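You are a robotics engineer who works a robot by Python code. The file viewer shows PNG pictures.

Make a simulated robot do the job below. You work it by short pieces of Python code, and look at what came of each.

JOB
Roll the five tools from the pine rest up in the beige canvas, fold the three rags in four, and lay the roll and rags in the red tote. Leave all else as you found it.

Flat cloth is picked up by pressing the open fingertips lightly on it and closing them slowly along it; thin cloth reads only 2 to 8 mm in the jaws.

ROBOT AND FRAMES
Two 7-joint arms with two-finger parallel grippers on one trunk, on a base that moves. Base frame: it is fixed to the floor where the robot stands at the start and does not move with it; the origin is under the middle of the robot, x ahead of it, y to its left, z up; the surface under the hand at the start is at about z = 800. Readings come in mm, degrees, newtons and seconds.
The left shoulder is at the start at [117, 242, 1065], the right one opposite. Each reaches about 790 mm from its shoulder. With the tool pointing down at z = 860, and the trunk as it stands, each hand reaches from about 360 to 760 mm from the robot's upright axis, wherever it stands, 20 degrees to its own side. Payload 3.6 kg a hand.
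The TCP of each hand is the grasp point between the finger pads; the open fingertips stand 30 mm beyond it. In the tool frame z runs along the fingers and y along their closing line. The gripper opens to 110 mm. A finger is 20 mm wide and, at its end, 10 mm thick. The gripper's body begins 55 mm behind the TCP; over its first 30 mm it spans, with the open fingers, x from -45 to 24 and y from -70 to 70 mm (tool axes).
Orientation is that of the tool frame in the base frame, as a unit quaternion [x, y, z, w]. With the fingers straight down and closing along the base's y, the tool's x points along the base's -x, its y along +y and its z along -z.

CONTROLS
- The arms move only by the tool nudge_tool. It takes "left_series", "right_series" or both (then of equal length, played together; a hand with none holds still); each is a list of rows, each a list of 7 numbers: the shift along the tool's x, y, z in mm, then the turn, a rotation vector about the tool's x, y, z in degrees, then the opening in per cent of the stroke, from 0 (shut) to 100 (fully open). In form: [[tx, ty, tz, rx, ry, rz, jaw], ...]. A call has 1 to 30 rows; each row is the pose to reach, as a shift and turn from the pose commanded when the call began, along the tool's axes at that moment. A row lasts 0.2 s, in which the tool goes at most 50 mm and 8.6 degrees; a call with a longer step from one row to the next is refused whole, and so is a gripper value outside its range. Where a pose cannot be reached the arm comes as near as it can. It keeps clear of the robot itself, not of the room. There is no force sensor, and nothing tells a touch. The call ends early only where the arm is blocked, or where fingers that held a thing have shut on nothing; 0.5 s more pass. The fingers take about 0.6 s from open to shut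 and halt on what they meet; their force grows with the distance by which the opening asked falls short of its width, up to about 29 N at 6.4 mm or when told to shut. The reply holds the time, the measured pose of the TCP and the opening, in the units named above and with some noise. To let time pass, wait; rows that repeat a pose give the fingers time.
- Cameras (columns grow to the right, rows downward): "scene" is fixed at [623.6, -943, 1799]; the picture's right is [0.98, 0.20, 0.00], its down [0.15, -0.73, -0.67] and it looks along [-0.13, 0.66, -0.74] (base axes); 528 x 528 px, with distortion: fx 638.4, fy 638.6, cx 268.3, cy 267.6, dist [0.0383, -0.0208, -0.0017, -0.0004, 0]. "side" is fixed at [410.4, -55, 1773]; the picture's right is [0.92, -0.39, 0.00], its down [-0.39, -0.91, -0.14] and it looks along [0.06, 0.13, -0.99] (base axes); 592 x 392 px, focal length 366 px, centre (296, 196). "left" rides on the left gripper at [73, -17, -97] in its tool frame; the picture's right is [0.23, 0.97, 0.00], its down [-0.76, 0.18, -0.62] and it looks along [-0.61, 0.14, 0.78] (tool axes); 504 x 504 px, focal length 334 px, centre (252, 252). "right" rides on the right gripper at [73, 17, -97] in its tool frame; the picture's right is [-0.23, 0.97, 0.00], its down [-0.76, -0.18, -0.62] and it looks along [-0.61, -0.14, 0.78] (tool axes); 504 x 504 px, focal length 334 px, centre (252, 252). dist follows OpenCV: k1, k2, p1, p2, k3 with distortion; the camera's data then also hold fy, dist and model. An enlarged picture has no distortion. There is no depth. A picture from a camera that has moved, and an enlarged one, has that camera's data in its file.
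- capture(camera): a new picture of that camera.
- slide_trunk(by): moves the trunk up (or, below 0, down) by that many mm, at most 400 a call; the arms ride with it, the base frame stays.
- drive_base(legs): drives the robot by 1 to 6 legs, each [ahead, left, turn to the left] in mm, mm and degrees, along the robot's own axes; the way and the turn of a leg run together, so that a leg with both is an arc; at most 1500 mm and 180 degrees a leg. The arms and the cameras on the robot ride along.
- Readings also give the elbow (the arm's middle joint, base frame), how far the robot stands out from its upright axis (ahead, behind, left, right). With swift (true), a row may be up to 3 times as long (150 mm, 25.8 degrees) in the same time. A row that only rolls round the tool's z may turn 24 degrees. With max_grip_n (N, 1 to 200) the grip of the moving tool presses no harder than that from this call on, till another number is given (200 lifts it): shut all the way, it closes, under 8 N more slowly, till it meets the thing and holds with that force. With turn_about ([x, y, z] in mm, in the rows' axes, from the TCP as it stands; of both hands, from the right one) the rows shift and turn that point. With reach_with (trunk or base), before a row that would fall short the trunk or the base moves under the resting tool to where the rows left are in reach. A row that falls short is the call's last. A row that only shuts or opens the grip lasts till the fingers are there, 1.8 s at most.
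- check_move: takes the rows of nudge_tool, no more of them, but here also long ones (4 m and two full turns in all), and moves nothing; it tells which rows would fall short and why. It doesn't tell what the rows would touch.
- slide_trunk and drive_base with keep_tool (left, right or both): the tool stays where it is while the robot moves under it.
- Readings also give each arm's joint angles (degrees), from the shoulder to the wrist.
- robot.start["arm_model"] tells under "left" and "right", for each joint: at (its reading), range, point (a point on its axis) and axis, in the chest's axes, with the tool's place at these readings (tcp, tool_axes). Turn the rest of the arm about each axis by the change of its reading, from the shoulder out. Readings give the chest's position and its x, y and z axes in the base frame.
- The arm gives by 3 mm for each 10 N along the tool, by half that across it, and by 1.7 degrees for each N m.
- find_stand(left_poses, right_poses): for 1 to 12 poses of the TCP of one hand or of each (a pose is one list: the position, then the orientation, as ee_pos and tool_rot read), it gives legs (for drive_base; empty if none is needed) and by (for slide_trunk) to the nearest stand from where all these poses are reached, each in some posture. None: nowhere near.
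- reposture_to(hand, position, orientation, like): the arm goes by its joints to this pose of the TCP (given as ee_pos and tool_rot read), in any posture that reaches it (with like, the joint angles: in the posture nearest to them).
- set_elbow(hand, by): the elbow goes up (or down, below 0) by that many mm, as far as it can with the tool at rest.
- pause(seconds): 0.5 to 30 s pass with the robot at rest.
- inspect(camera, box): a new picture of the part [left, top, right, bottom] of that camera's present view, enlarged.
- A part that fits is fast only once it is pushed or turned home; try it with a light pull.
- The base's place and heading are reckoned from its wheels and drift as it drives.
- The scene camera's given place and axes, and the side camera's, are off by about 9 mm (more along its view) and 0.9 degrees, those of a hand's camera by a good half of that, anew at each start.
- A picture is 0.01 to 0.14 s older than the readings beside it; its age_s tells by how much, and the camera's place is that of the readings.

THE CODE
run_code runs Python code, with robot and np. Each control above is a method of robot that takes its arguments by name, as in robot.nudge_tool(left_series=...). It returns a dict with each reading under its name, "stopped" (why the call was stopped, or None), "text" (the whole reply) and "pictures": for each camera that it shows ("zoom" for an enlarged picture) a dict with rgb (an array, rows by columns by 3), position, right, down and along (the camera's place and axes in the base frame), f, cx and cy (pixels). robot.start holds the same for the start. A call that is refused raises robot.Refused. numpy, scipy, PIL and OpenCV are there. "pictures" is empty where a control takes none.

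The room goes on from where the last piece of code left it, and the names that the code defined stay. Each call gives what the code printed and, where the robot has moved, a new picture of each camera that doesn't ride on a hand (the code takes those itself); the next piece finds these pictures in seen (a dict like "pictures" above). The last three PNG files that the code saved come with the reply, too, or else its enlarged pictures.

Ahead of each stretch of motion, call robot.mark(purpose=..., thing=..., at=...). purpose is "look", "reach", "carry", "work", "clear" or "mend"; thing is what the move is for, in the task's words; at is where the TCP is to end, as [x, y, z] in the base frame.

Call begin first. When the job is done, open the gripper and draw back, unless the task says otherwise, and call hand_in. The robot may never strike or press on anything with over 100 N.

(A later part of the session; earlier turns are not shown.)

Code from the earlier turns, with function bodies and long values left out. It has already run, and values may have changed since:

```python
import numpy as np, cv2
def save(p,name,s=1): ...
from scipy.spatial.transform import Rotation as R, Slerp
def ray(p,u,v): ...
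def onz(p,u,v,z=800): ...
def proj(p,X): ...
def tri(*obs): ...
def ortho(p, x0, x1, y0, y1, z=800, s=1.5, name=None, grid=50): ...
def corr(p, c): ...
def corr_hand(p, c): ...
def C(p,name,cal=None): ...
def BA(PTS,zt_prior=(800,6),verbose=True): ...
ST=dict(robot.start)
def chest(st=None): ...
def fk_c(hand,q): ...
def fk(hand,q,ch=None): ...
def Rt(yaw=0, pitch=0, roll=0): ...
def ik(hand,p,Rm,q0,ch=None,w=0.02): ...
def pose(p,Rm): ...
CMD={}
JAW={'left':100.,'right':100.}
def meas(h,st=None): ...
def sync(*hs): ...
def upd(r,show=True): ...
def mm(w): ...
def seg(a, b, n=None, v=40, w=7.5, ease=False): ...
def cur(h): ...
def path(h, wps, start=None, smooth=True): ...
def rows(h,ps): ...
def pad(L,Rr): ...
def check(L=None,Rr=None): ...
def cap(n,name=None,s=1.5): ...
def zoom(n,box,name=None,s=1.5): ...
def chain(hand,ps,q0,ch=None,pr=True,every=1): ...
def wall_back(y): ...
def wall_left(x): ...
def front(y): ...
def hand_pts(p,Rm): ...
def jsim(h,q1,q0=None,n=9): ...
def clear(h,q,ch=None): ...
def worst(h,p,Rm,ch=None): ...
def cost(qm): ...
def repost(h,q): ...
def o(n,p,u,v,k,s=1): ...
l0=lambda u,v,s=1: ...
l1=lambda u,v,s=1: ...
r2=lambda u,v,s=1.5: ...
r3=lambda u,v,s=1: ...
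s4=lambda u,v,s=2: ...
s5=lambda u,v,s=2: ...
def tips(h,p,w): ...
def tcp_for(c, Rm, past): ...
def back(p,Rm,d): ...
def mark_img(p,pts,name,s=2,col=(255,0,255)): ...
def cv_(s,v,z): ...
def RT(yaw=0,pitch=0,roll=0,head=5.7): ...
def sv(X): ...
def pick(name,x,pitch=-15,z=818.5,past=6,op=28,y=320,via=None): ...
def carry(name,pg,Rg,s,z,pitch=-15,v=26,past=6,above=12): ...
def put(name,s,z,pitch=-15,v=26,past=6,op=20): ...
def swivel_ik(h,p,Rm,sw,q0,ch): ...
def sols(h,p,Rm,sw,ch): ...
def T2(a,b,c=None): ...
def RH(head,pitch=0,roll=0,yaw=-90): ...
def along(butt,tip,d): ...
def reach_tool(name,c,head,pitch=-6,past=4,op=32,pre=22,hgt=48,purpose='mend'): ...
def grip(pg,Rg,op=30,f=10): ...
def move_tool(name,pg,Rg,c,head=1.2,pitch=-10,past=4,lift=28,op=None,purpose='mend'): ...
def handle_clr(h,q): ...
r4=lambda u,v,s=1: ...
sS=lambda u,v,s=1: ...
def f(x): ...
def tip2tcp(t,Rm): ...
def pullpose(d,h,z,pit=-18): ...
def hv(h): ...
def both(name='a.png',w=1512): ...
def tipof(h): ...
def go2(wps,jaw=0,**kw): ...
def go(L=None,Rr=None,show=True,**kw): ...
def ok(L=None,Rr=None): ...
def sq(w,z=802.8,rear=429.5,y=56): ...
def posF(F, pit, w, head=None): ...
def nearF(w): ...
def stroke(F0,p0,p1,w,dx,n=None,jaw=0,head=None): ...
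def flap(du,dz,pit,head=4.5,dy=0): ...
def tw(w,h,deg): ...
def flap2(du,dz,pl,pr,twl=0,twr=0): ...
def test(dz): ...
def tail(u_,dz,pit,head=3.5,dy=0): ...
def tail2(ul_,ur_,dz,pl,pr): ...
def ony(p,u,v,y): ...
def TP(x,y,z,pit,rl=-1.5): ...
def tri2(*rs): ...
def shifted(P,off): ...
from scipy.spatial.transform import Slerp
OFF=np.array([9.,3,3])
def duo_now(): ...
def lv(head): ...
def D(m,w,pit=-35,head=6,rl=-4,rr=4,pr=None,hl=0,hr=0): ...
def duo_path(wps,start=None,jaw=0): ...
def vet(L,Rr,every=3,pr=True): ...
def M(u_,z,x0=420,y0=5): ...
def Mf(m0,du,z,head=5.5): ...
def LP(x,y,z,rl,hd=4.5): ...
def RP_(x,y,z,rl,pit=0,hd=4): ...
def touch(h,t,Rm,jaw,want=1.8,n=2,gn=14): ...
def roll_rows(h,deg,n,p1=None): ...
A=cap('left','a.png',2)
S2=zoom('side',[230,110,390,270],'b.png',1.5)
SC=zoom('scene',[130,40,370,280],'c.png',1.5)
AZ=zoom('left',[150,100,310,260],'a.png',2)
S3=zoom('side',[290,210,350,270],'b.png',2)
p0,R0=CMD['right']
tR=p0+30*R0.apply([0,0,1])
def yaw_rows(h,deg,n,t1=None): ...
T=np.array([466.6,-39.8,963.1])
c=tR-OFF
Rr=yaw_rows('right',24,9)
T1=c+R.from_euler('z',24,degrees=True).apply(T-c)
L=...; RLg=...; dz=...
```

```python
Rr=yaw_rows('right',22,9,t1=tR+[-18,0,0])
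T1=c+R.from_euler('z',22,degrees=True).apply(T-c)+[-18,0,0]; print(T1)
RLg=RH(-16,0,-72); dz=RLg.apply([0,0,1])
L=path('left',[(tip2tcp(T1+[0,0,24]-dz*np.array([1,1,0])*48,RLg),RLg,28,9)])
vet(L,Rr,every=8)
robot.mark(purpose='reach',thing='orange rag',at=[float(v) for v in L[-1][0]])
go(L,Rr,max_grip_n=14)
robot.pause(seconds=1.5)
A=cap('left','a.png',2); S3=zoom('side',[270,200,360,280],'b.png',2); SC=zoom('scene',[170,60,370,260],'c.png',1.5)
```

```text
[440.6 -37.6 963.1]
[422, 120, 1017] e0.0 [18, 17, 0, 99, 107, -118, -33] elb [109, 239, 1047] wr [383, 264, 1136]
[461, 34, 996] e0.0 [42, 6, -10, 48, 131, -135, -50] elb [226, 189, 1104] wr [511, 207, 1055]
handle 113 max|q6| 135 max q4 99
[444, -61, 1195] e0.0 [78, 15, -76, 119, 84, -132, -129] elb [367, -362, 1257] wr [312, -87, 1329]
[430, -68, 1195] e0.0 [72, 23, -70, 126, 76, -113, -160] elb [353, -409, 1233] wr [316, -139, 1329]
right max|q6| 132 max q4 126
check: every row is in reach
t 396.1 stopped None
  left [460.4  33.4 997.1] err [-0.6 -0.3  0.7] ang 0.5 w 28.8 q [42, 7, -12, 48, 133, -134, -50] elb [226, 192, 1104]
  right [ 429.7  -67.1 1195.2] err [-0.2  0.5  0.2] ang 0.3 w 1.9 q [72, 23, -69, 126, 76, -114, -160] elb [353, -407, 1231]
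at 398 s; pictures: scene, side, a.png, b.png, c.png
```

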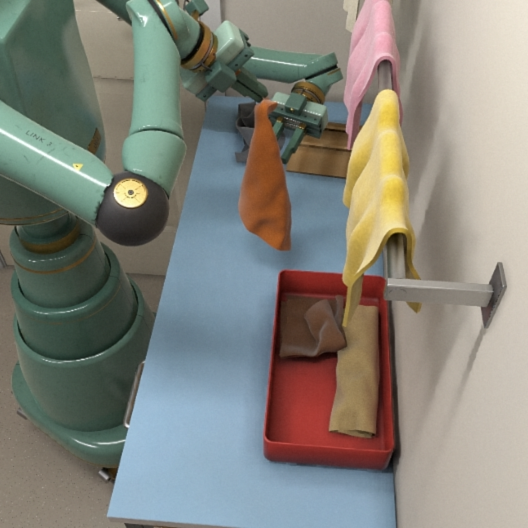

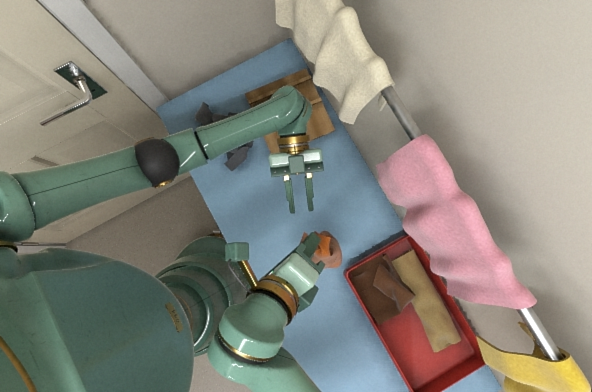

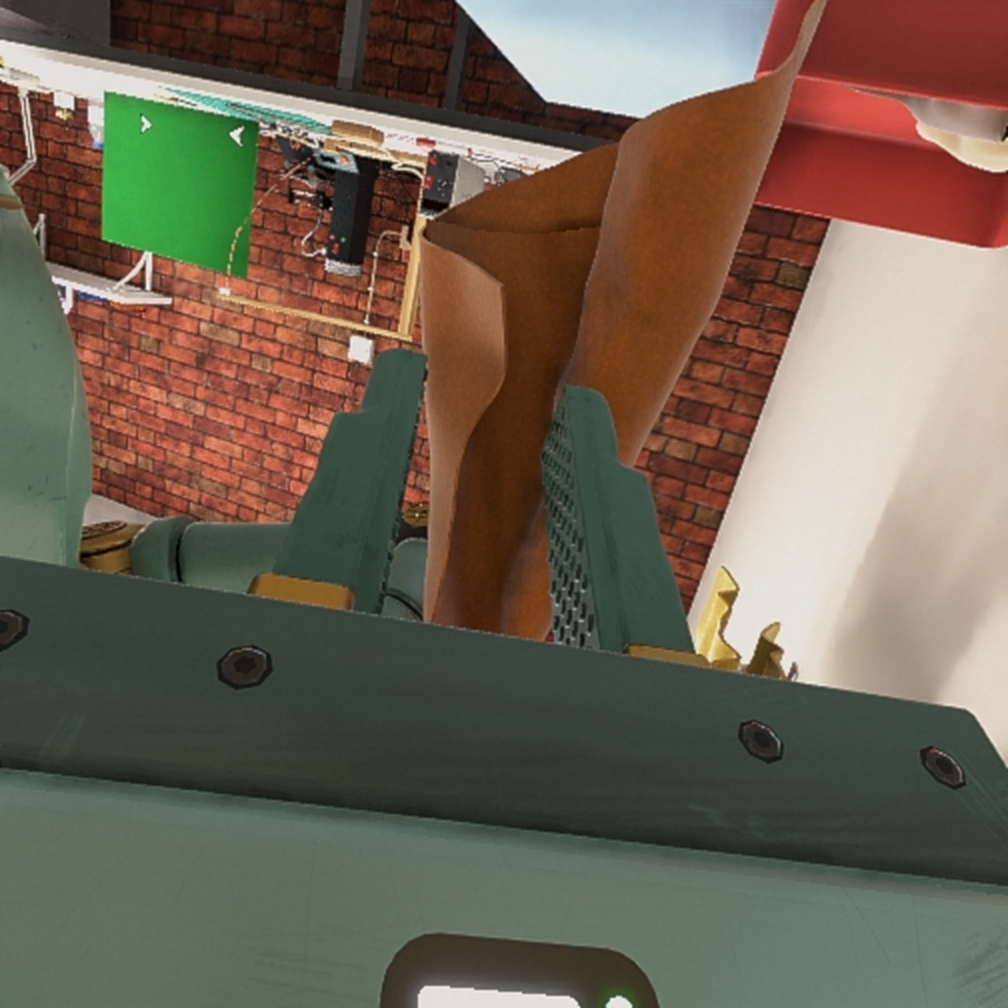

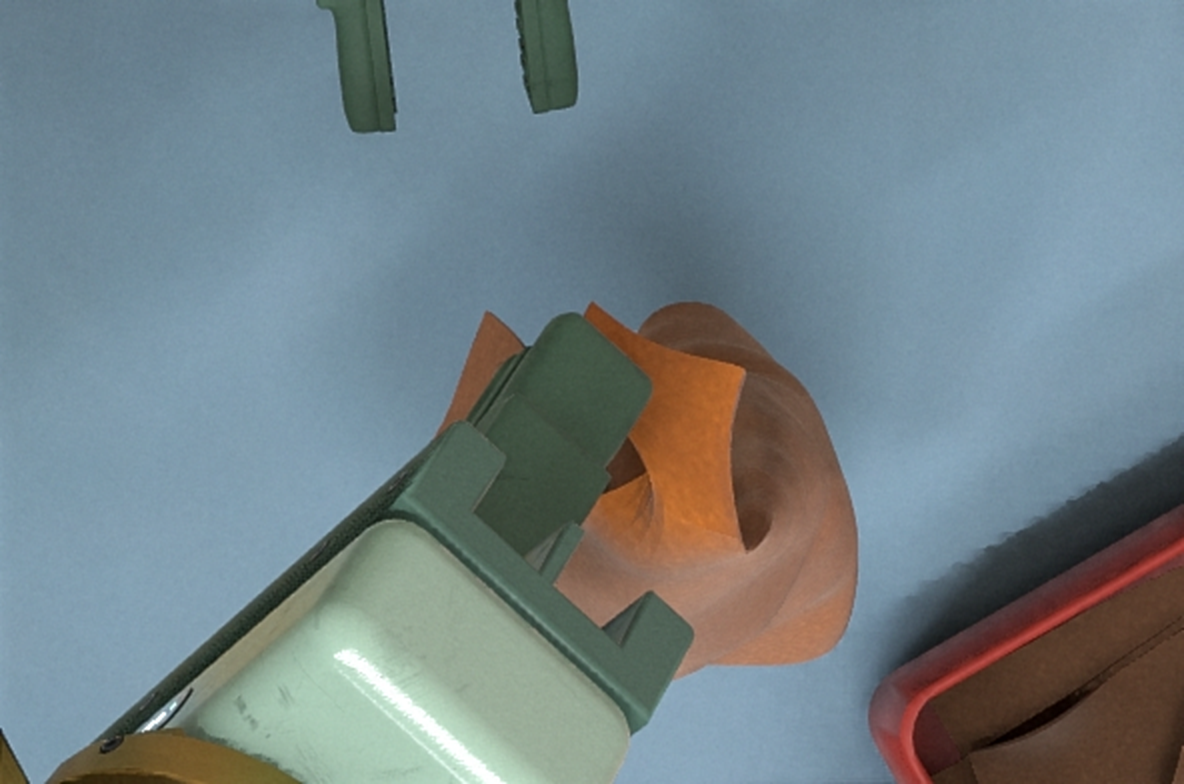

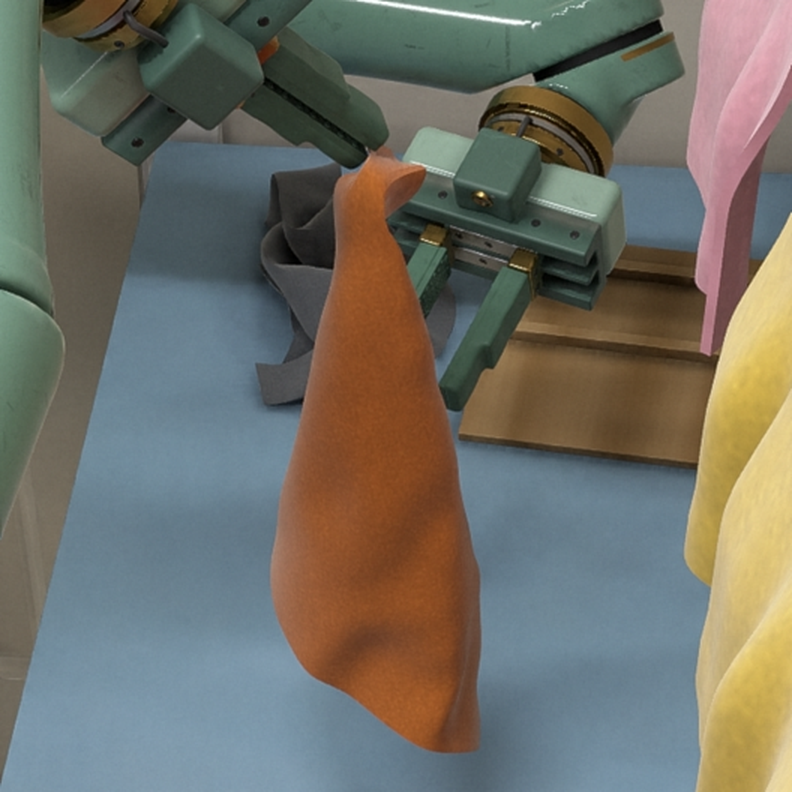

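```python
T2,e=tri2((C(A,'left'),502/2,283/2),(C(S3,'side'),488/2,311/2)); print(T2,e)
for uv in[(465,260),(445,248),(430,240)]:
    print(tri2((C(A,'left'),uv[0]/2,uv[1]/2),(C(S3,'side'),440/2,435/2)))
print(onz(C(S3,'side'),440/2,435/2,958),onz(C(S3,'side'),465/2,365/2,961))
# left tips as seen
print('tips',onz(C(S3,'side'),395/2,130/2,988),onz(C(S3,'side'),535/2,112/2,988),meas('left')[0]+30*meas('left')[1].apply([0,0,1]))
print('fold',onz(C(S3,'side'),645/2,320/2,930),onz(C(S3,'side'),690/2,302/2,930))
```

```text
[439.5 -37.2 962.8] [0.3, 0.3]
(array([420.3, -59.3, 959.6]), [1.6, 1.6])
(array([417.1, -58.4, 957.6]), [1.7, 1.7])
(array([414.8, -57.6, 956.4]), [4.1, 4.1])
[418.7 -58.9 958. ] [430.2 -46.5 961. ]
tips [435.6   7.2 988. ] [466.   -1.3 988. ] [452.4   5.9 988. ]
fold [474.5 -53.  930. ] [486.1 -53.2 930. ]
at 398 s; pictures: none, as the robot has not moved
```

```python
a_=np.array([dz[0],dz[1],0]);a_/=np.linalg.norm(a_); b_=np.array([-a_[1],a_[0],0])
print(a_,b_)
tg=T2+a_*19-b_*5.5; tg[2]=968.5
mid=T2-a_*12-b_*4; mid[2]=976
L=path('left',[(tip2tcp(mid,RLg),RLg,28,3),(tip2tcp(tg,RLg),RLg,28,3)])
L+= [(L[-1][0],RLg,mm(14)),(L[-1][0],RLg,0)]
ok(L,None)
robot.mark(purpose='reach',thing='orange rag',at=[float(v) for v in L[-1][0]])
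go(L,None,max_grip_n=14)
A=cap('left','a.png',1.5); B=cap('right','b.png',1.5); S3=zoom('side',[270,200,360,280],'c.png',1.5)
```

```text
[-0.3 -1.   0. ] [ 1.  -0.3  0. ]
check: every row is in reach
t 401.5 stopped None
  left [436.3 -26.8 979. ] err [-0.6 -0.3  1.2] ang 0.5 w 1.9 q [35, 2, -12, 57, 124, -126, -51] elb [200, 161, 1078]
  right [ 429.9  -67.1 1195.1] err [-0.   0.5  0.1] ang 0.3 w 1.9 q [72, 23, -69, 126, 76, -114, -160] elb [353, -407, 1231]
at 402 s; pictures: scene, side, a.png, b.png, c.png
```

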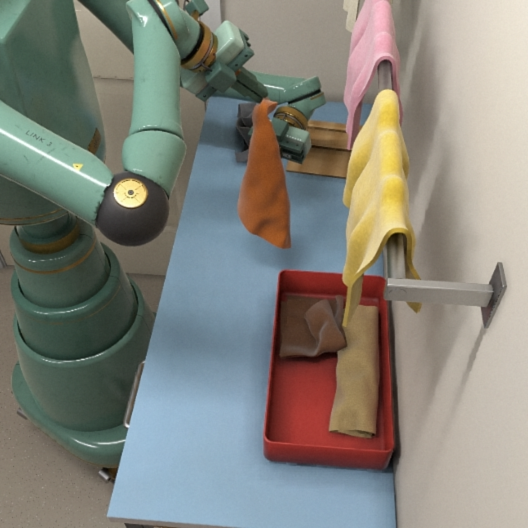

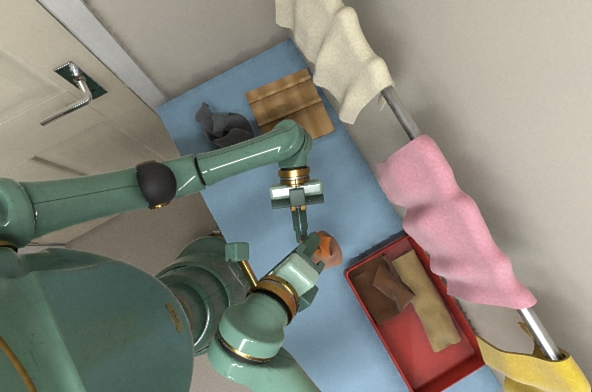

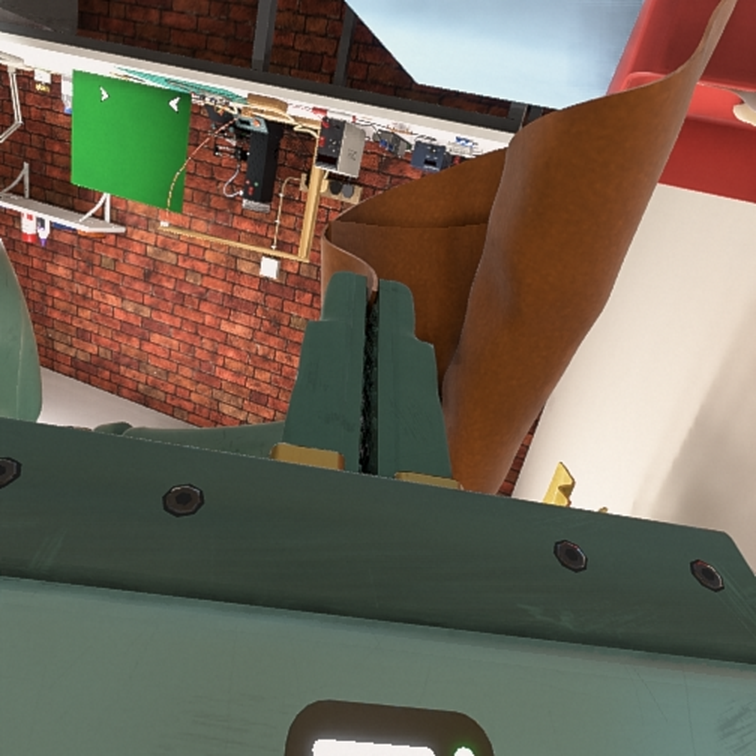

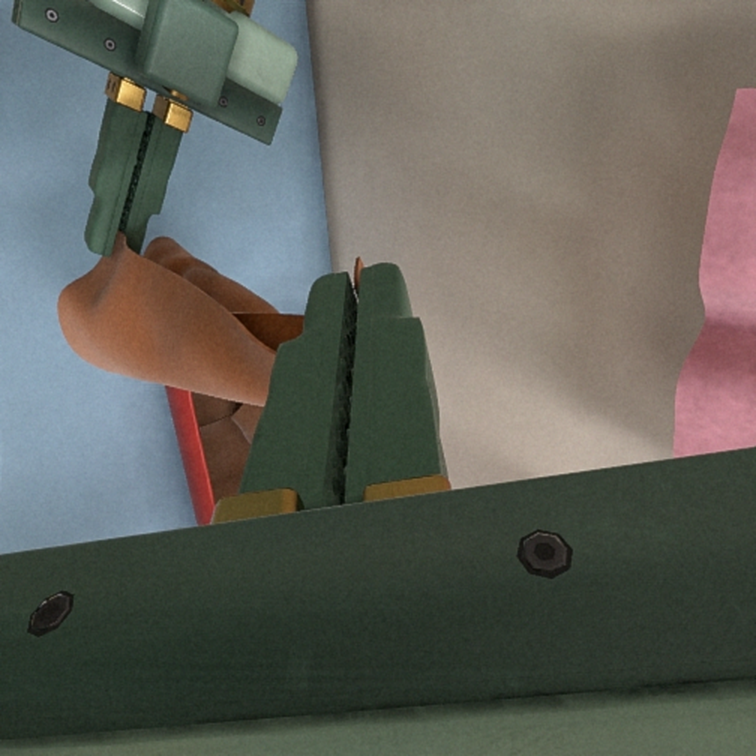

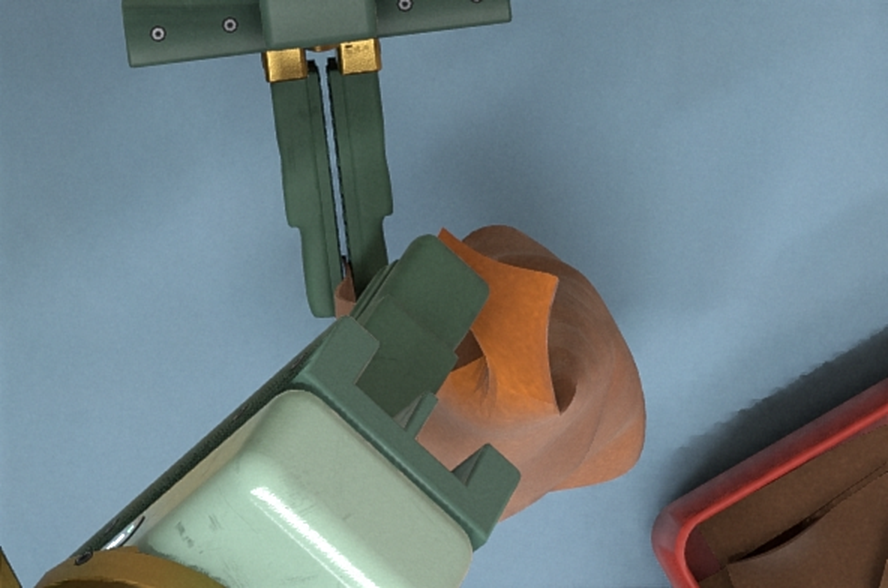

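```python
JAW['left']=0
n=24
dn=duo_now(); print(dn['m'],dn['v'],np.linalg.norm(dn['v']))
Dg=D([420,5,1072],192,-42)
L,Rr=duo_path([(Dg,n)])
# right orientation: unroll about tool z explicitly
R0=CMD['right'][1]; Rend=Dg['R']; Rb=R0*R.from_euler('z',170,degrees=True)
print(np.degrees((Rb*Rend.inv()).magnitude()))
sl=Slerp([0,1],R.concatenate([Rb,Rend]))
Rr2=[]
for i,(p,Rm,j) in enumerate(Rr):
    s_=(i+1)/n; t_=p+30*Rm.apply([0,0,1]); Rn=sl(s_)*R.from_euler('z',-170*(1-s_),degrees=True)
    Rr2.append((tip2tcp(t_,Rn),Rn,j))
prev=R0;mx=0
for p,Rm,j in Rr2: mx=max(mx,np.degrees((Rm*prev.inv()).magnitude()));prev=Rm
print(mx)
vet(L,Rr2,every=4)
```

```text
[ 433.9  -56.6 1069.6] [  -9.9    5.3 -202.3] 202.59965480514973
26.365140932350986
8.006602165185747
[435, -20, 980] e0.0 [32, 3, -12, 63, 121, -124, -50] elb [189, 166, 1070] wr [477, 152, 1048]
[425, 8, 990] e0.0 [24, 7, -11, 84, 109, -119, -44] elb [149, 185, 1049] wr [435, 168, 1091]
[416, 39, 1006] e0.0 [19, 10, -9, 101, 98, -117, -38] elb [118, 200, 1039] wr [391, 177, 1134]
[407, 67, 1029] e0.0 [15, 13, -9, 115, 87, -118, -31] elb [98, 212, 1035] wr [349, 175, 1175]
[399, 87, 1057] e0.0 [14, 14, -11, 127, 76, -122, -24] elb [89, 216, 1034] wr [311, 157, 1210]
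[393, 97, 1081] e0.0 [13, 13, -16, 135, 61, -127, -18] elb [88, 209, 1032] wr [280, 126, 1231]
[390, 100, 1094] e0.0 [13, 12, -23, 138, 47, -130, -14] elb [88, 204, 1030] wr [262, 97, 1235]
handle 133 max|q6| 130 max q4 138
[430, -69, 1195] e0.0 [71, 23, -69, 126, 76, -115, -152] elb [352, -406, 1227] wr [315, -138, 1329]
[429, -77, 1191] e0.0 [69, 22, -67, 127, 77, -121, -118] elb [348, -403, 1215] wr [310, -139, 1326]
[428, -89, 1180] e0.0 [64, 22, -65, 128, 77, -127, -85] elb [339, -404, 1196] wr [307, -143, 1317]
[427, -101, 1160] e0.0 [58, 21, -63, 129, 74, -132, -54] elb [324, -404, 1167] wr [304, -147, 1298]
[425, -105, 1135] e0.0 [49, 19, -60, 128, 67, -136, -25] elb [298, -393, 1128] wr [300, -142, 1273]
[422, -99, 1111] e0.0 [39, 13, -55, 126, 58, -138, -1] elb [263, -366, 1088] wr [296, -129, 1251]
[419, -91, 1097] e0.0 [33, 7, -52, 123, 49, -138, 16] elb [234, -338, 1065] wr [294, -114, 1238]
right max|q6| 138 max q4 129
check: right hand would fall short: row 23, 24 (row 23: joint 3, 7 at its end (1 is at the shoulder); short by 2.0 mm and 116.0 degrees; another posture of the arm reaches the last pose; with reach_with the robot looks for a place from which the rows are in reach)
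Traceback (most recent call last):
  File "code179", line 17, in <module>
    vet(L,Rr2,every=4)
    ~~~^^^^^^^^^^^^^^^
  File "code139", line 29, in vet
    ok(L,Rr)
    ~~^^^^^^
  File "code71", line 12, in ok
    t=check(L,Rr)['text']; assert 'every row is in reach' in t
                                  ^^^^^^^^^^^^^^^^^^^^^^^^^^^^
AssertionError
at 402 s; pictures: scene, side
```

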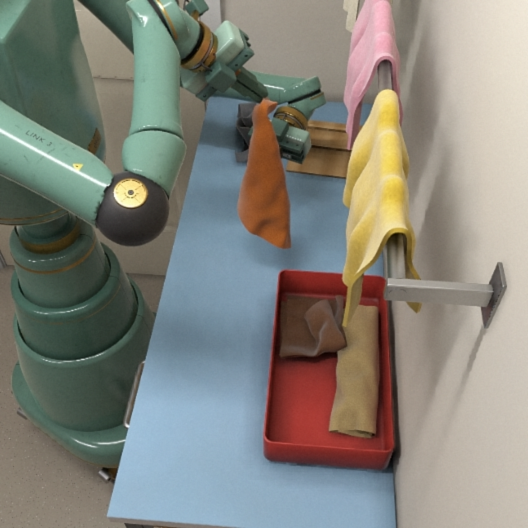

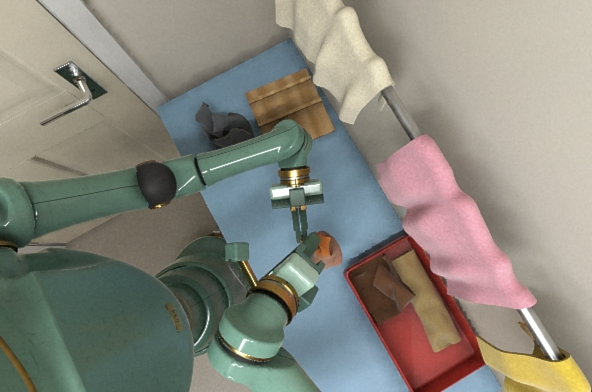

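```python
ok(L[:12],Rr2[:12])
robot.mark(purpose='work',thing='orange rag',at=[float(v) for v in Rr2[-1][0]])
go(L[:12],Rr2[:12],max_grip_n=14)
ok(L[12:],Rr2[12:])
go(L[12:],Rr2[12:],max_grip_n=14)
robot.pause(seconds=1.0)
A,B=both('a.png'); S3=zoom('side',[230,150,380,290],'b.png',2); SC=zoom('scene',[150,60,370,280],'c.png',1.5)
```

```text
check: every row is in reach
t 404.4 stopped None
  left [ 408.5   61.3 1024.6] err [-0.2  0.5  1.7] ang 0.5 w 1.9 q [16, 12, -9, 112, 91, -118, -32] elb [103, 211, 1035]
  right [ 426.8  -98.6 1166.2] err [-0.3  0.1  0.3] ang 0.1 w 1.9 q [61, 22, -64, 129, 75, -130, -61] elb [331, -406, 1178]
check: every row is in reach
t 407.5 stopped None
  left [ 390.6  100.5 1095.6] err [0.8 0.6 1.4] ang 0.6 w 1.9 q [14, 13, -23, 138, 49, -131, -13] elb [92, 208, 1032]
  right [ 418.7  -91.4 1097.3] err [-0.5 -0.3  0.1] ang 0.1 w 1.9 q [34, 8, -54, 124, 51, -139, 19] elb [242, -345, 1071]
at 409 s; pictures: scene, side, a.png, b.png, c.png
```

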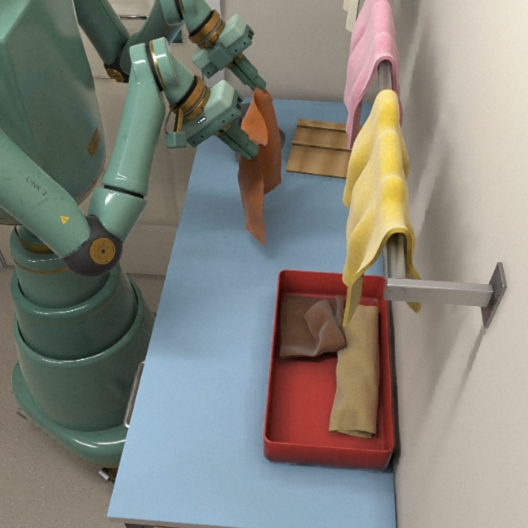

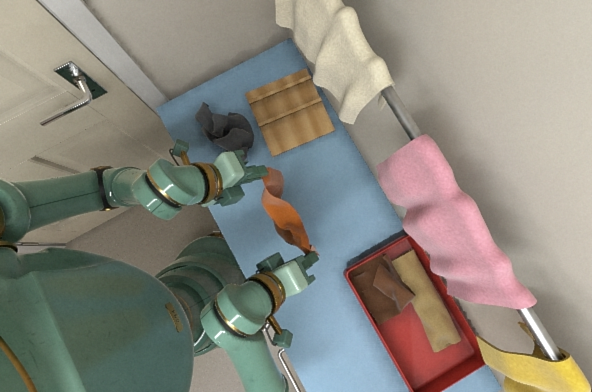

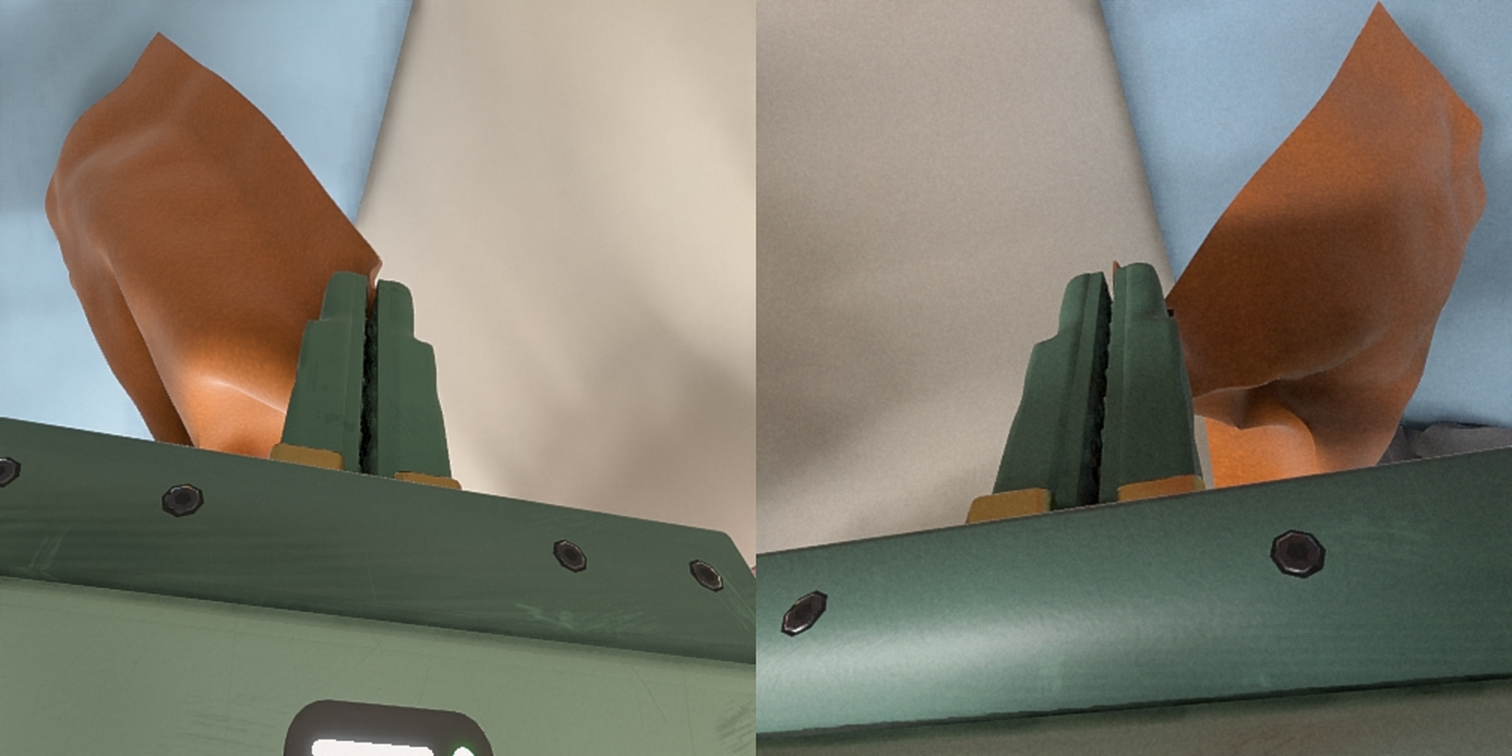

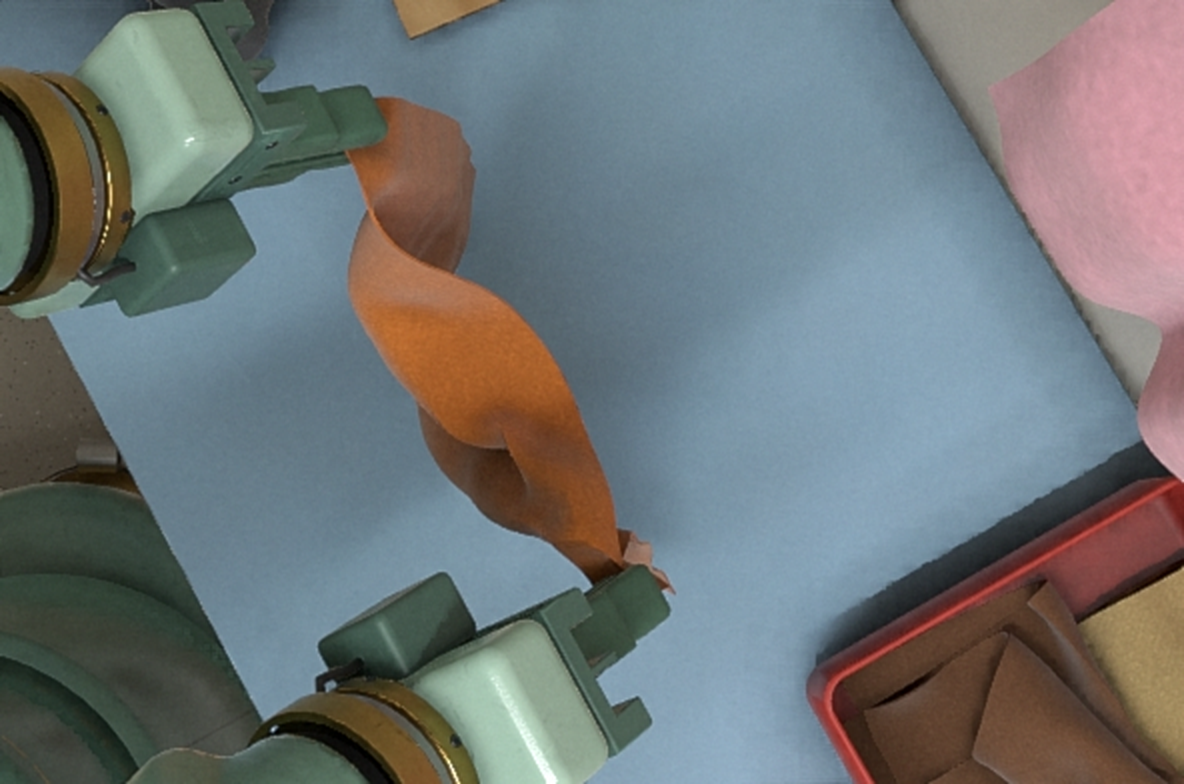

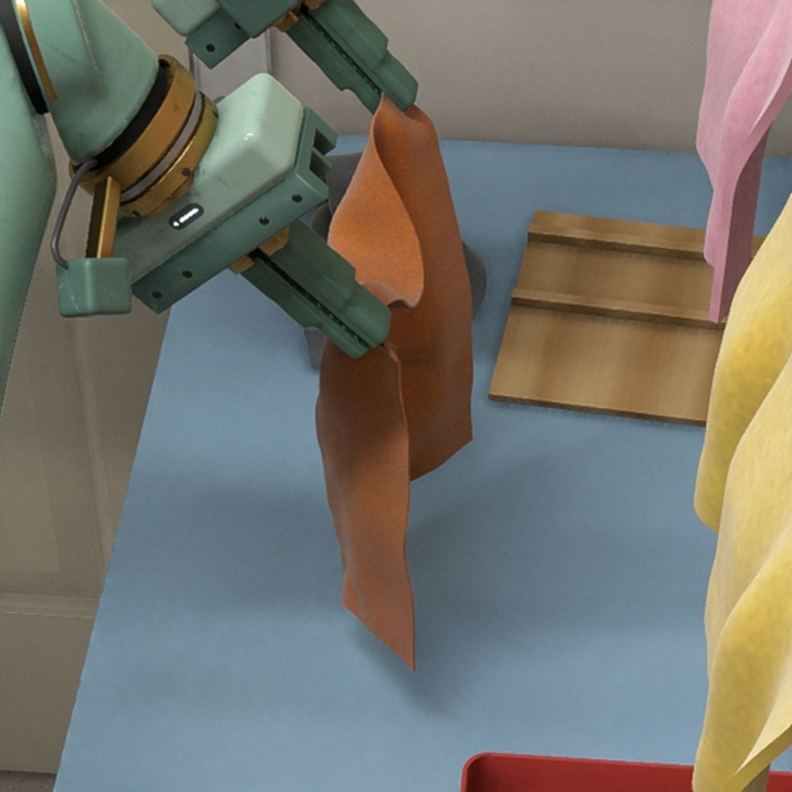

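```python
L,Rr=duo_path([(D(M(385,1054),212,-40),4)])
vet(L,Rr,every=4)
robot.mark(purpose='work',thing='orange rag',at=[float(v) for v in Rr[-1][0]])
go(L,Rr,max_grip_n=14)
A,B=both('a.png'); S3=zoom('side',[220,150,370,290],'b.png',2); SC=zoom('scene',[130,60,350,280],'c.png',1.5)
```

```text
[381, 102, 1090] e0.0 [12, 14, -24, 140, 48, -130, -13] elb [81, 213, 1031] wr [255, 98, 1232]
[355, 106, 1077] e5.2 [9, 19, -26, 142, 50, -129, -8] elb [63, 237, 1034] wr [238, 102, 1221]
handle 110 max|q6| 130 max q4 142
[411, -95, 1093] e0.0 [33, 9, -54, 125, 51, -140, 20] elb [236, -347, 1066] wr [287, -117, 1235]
[386, -105, 1080] e0.0 [29, 10, -55, 129, 51, -142, 21] elb [216, -356, 1054] wr [266, -127, 1225]
right max|q6| 142 max q4 129
check: every row is in reach
t 409.8 stopped None
  left [ 354.2  106.4 1078.3] err [-0.6  0.1  1.4] ang 0.2 w 1.9 q [7, 16, -23, 143, 48, -130, -12] elb [54, 219, 1027]
  right [ 385.6 -104.6 1081.1] err [-0.7  0.1  1.2] ang 0.2 w 1.9 q [28, 9, -54, 129, 51, -143, 21] elb [214, -354, 1054]
at 411 s; pictures: scene, side, a.png, b.png, c.png
```

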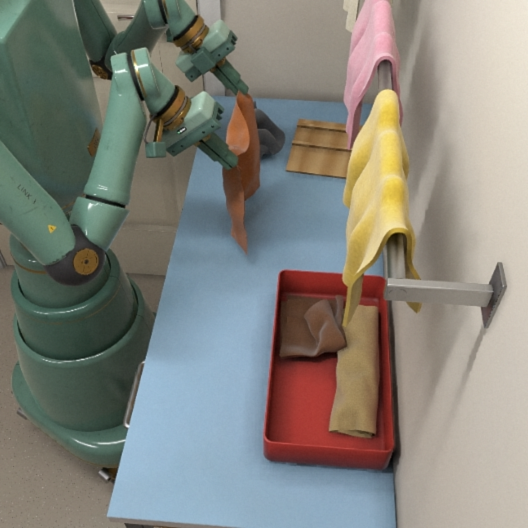

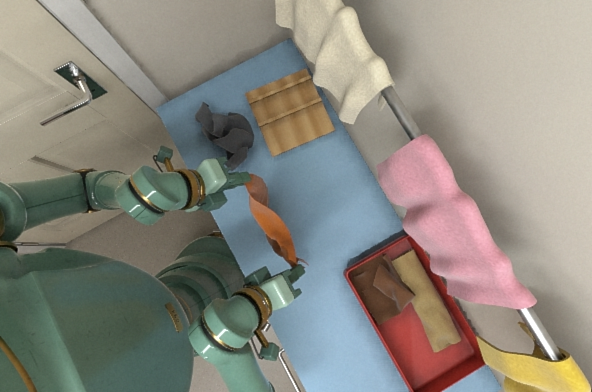

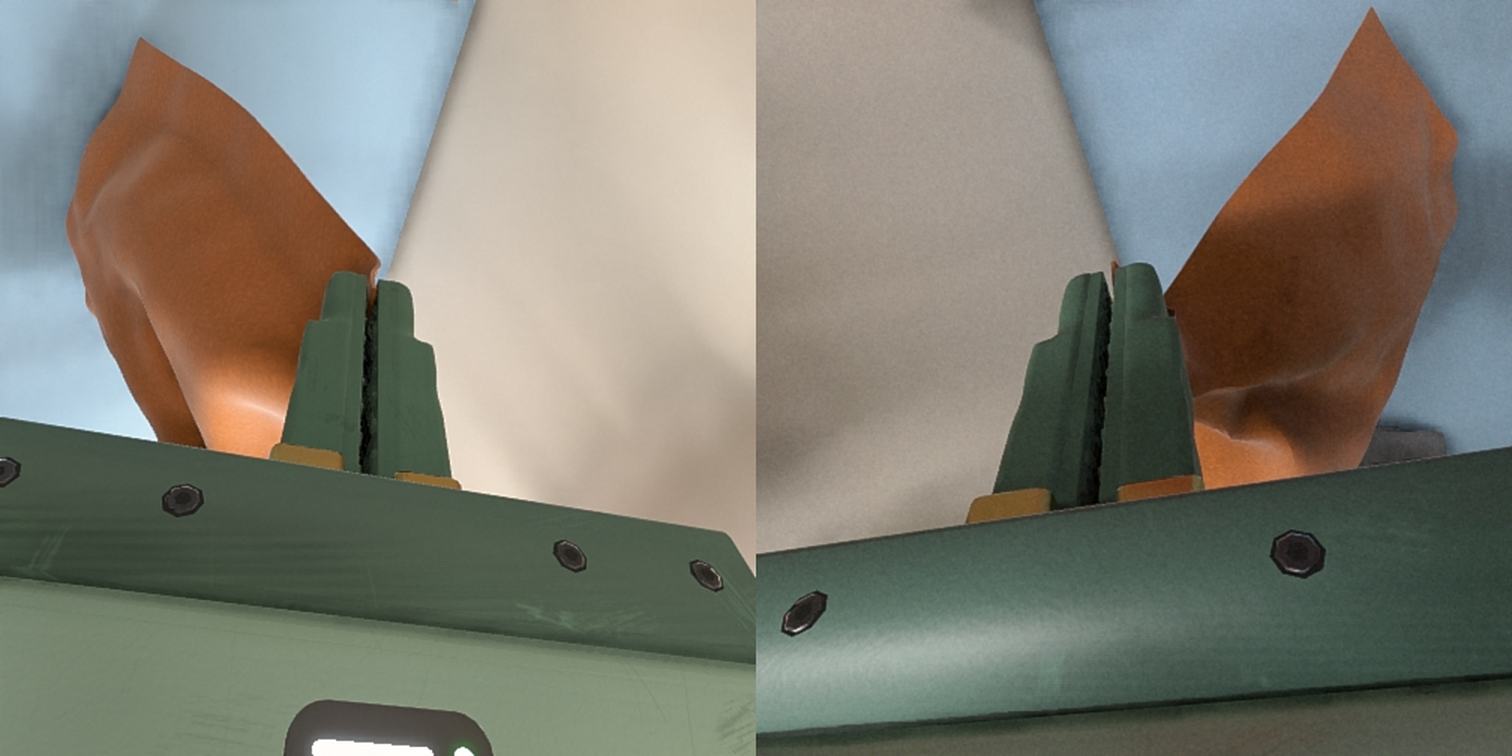

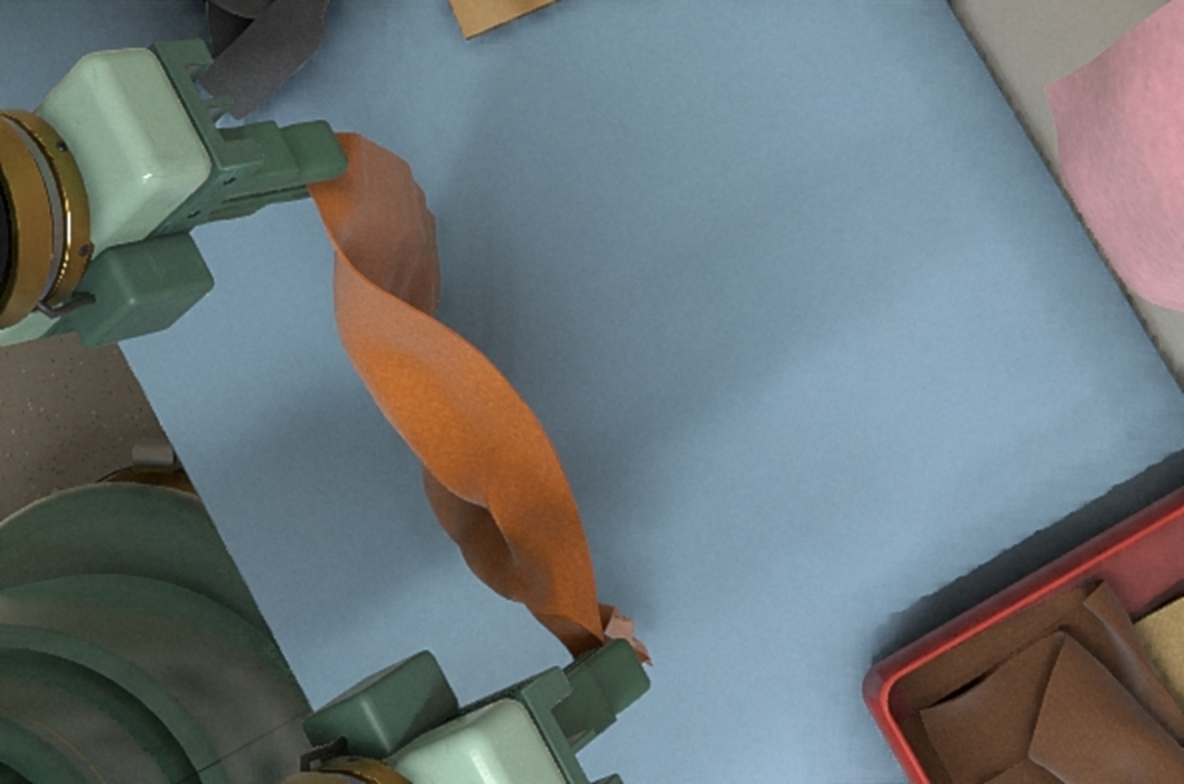

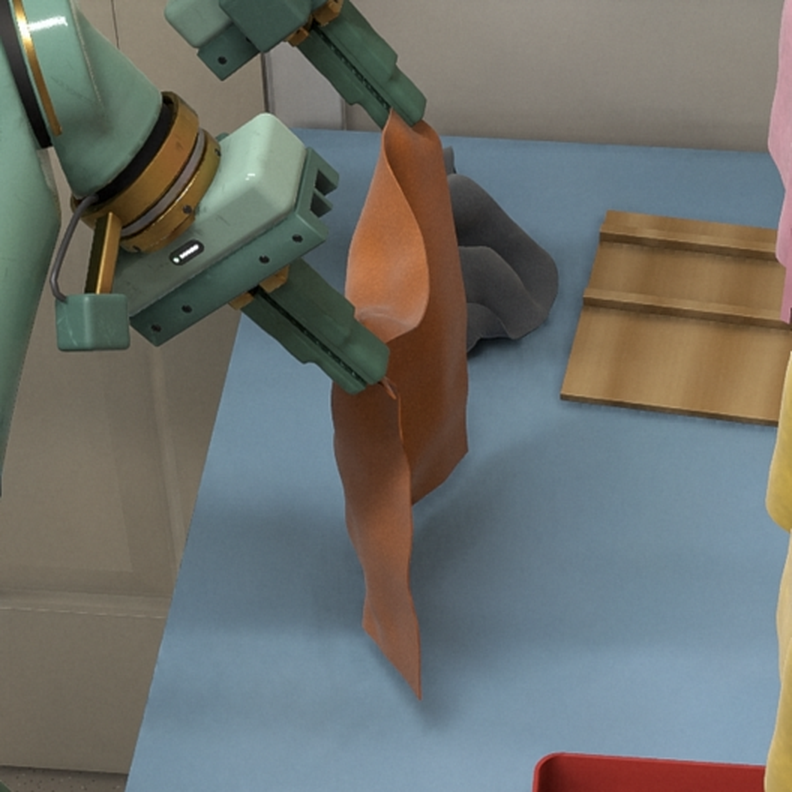

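```python
S4=zoom('side',[270,230,320,280],'a.png',2); SC2=zoom('scene',[210,120,270,190],'b.png',1.6); BZ=zoom('right',[200,120,440,340],'c.png',1.8)
```

```text
at 411 s; pictures: a.png, b.png, c.png
```

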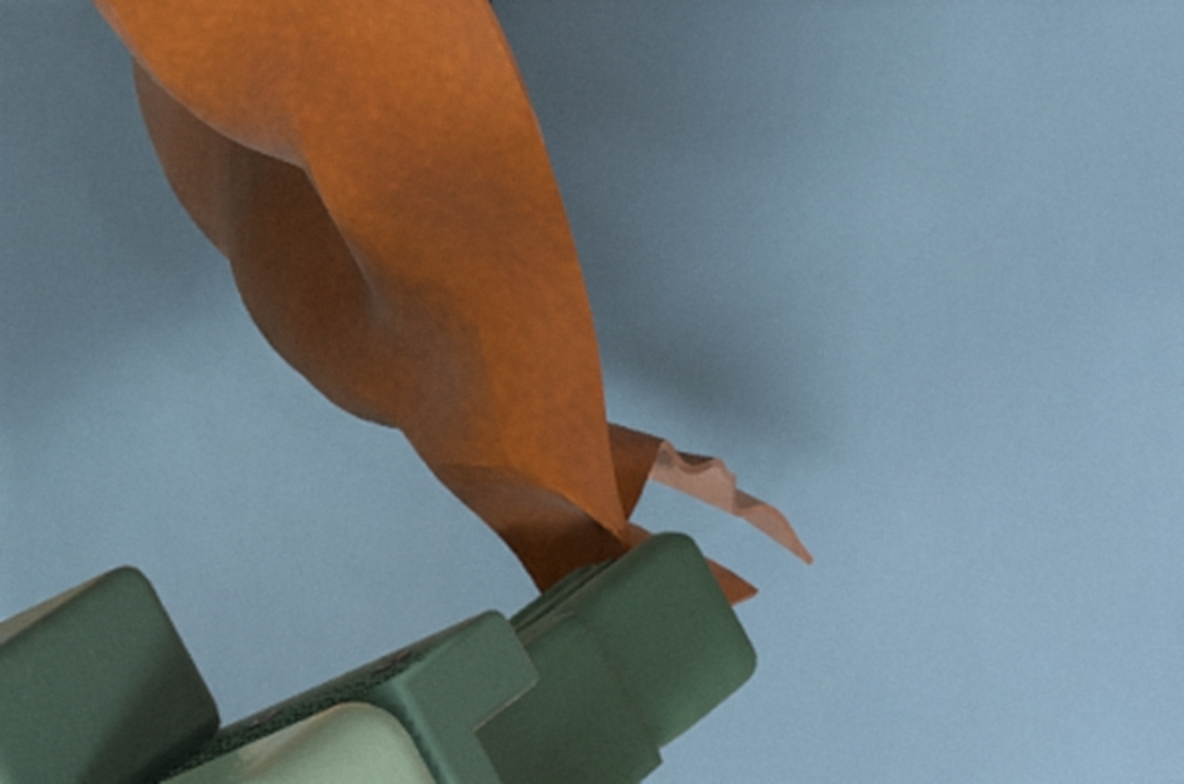

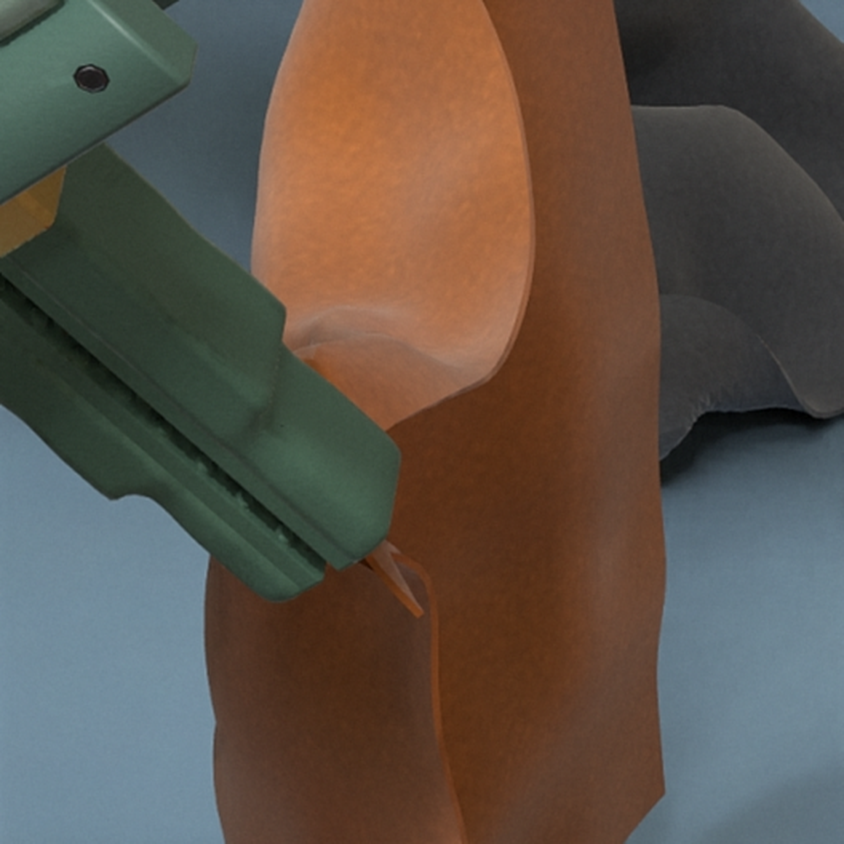

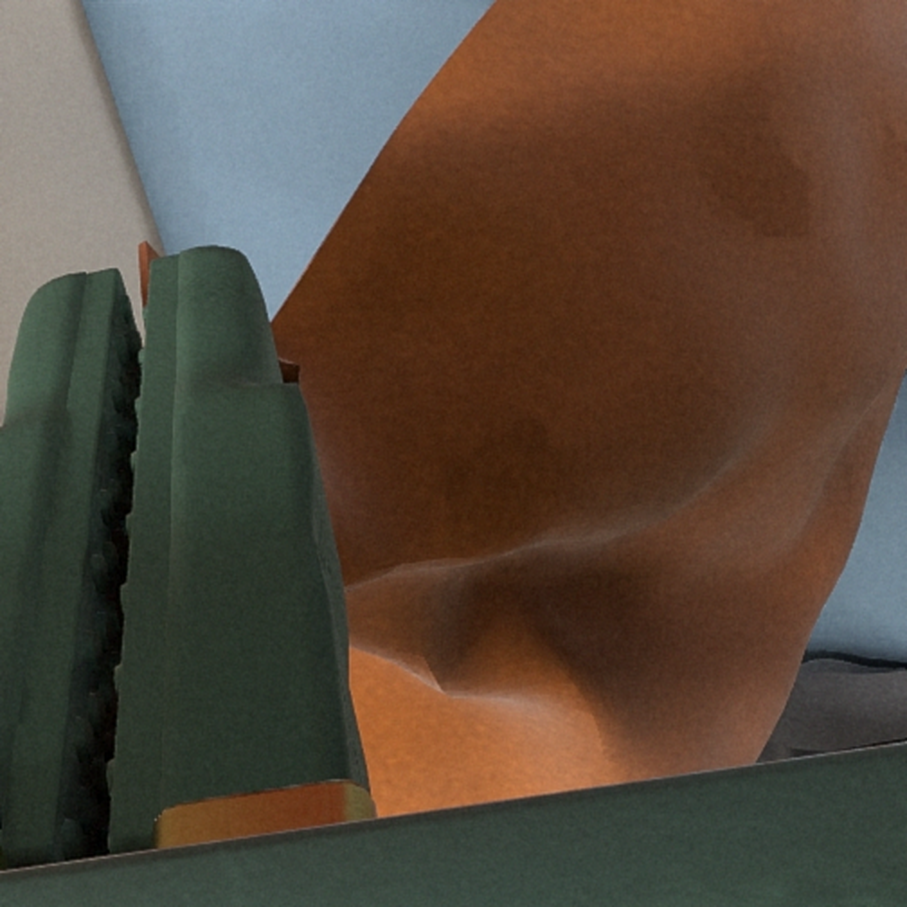

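```python
print(tri2((C(SC,'scene'),420/1.5,698/1.5),(C(S4,'side'),812/2,562/2)),tri2((C(SC,'scene'),467/1.5,452/1.5),(C(A,'left'),140/1.5,38/1.5)))
L,Rr=duo_path([(D(M(388,1022),218,-40),2),(D(M(422,986),219,-40),2),(D(M(482,938),220,-40),3),(D(M(547,893),220,-40),4)])
vet(L,Rr,every=4)
robot.mark(purpose='work',thing='orange rag',at=[float(v) for v in Rr[-1][0]])
go(L,Rr,max_grip_n=14)
A,B=both('a.png'); S3=zoom('side',[220,140,390,290],'b.png',2); SC=zoom('scene',[150,110,370,330],'c.png',1.5)
```

```text
(array([ 419.9, -118.4,  842.2]), [1.2, 1.2]) (array([397.1, 113. , 813. ]), [1.7, 1.7])
[356, 108, 1061] e0.0 [6, 19, -25, 141, 44, -122, -14] elb [44, 236, 1031] wr [234, 105, 1206]
[411, 116, 993] e0.0 [9, 24, -29, 124, 34, -98, -21] elb [58, 258, 1041] wr [289, 113, 1138]
[483, 124, 938] e0.0 [18, 22, -33, 101, 29, -80, -29] elb [104, 250, 1049] wr [361, 121, 1084]
[515, 127, 916] e0.0 [23, 20, -34, 90, 27, -72, -32] elb [128, 242, 1055] wr [393, 125, 1061]
handle 88 max|q6| 122 max q4 141
[388, -106, 1064] e0.0 [29, 13, -57, 127, 48, -136, 20] elb [217, -370, 1057] wr [267, -129, 1209]
[443, -102, 996] e0.0 [36, 18, -64, 111, 37, -108, 12] elb [244, -397, 1078] wr [323, -125, 1141]
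[515, -95, 941] e0.0 [42, 16, -67, 89, 31, -85, 4] elb [271, -379, 1096] wr [395, -118, 1087]
[548, -92, 919] e0.0 [45, 13, -69, 78, 30, -75, -1] elb [282, -361, 1104] wr [427, -115, 1064]
right max|q6| 136 max q4 127
check: every row is in reach
t 413.7 stopped None
  left [515.1 126.4 916.5] err [-0.4 -0.9  0.6] ang 0.3 w 1.9 q [23, 20, -34, 91, 28, -73, -32] elb [128, 242, 1055]
  right [547.1 -91.4 919.6] err [-0.7  0.3  0.7] ang 0.2 w 1.9 q [45, 13, -69, 78, 30, -76, 0] elb [282, -361, 1104]
at 414 s; pictures: scene, side, a.png, b.png, c.png
```

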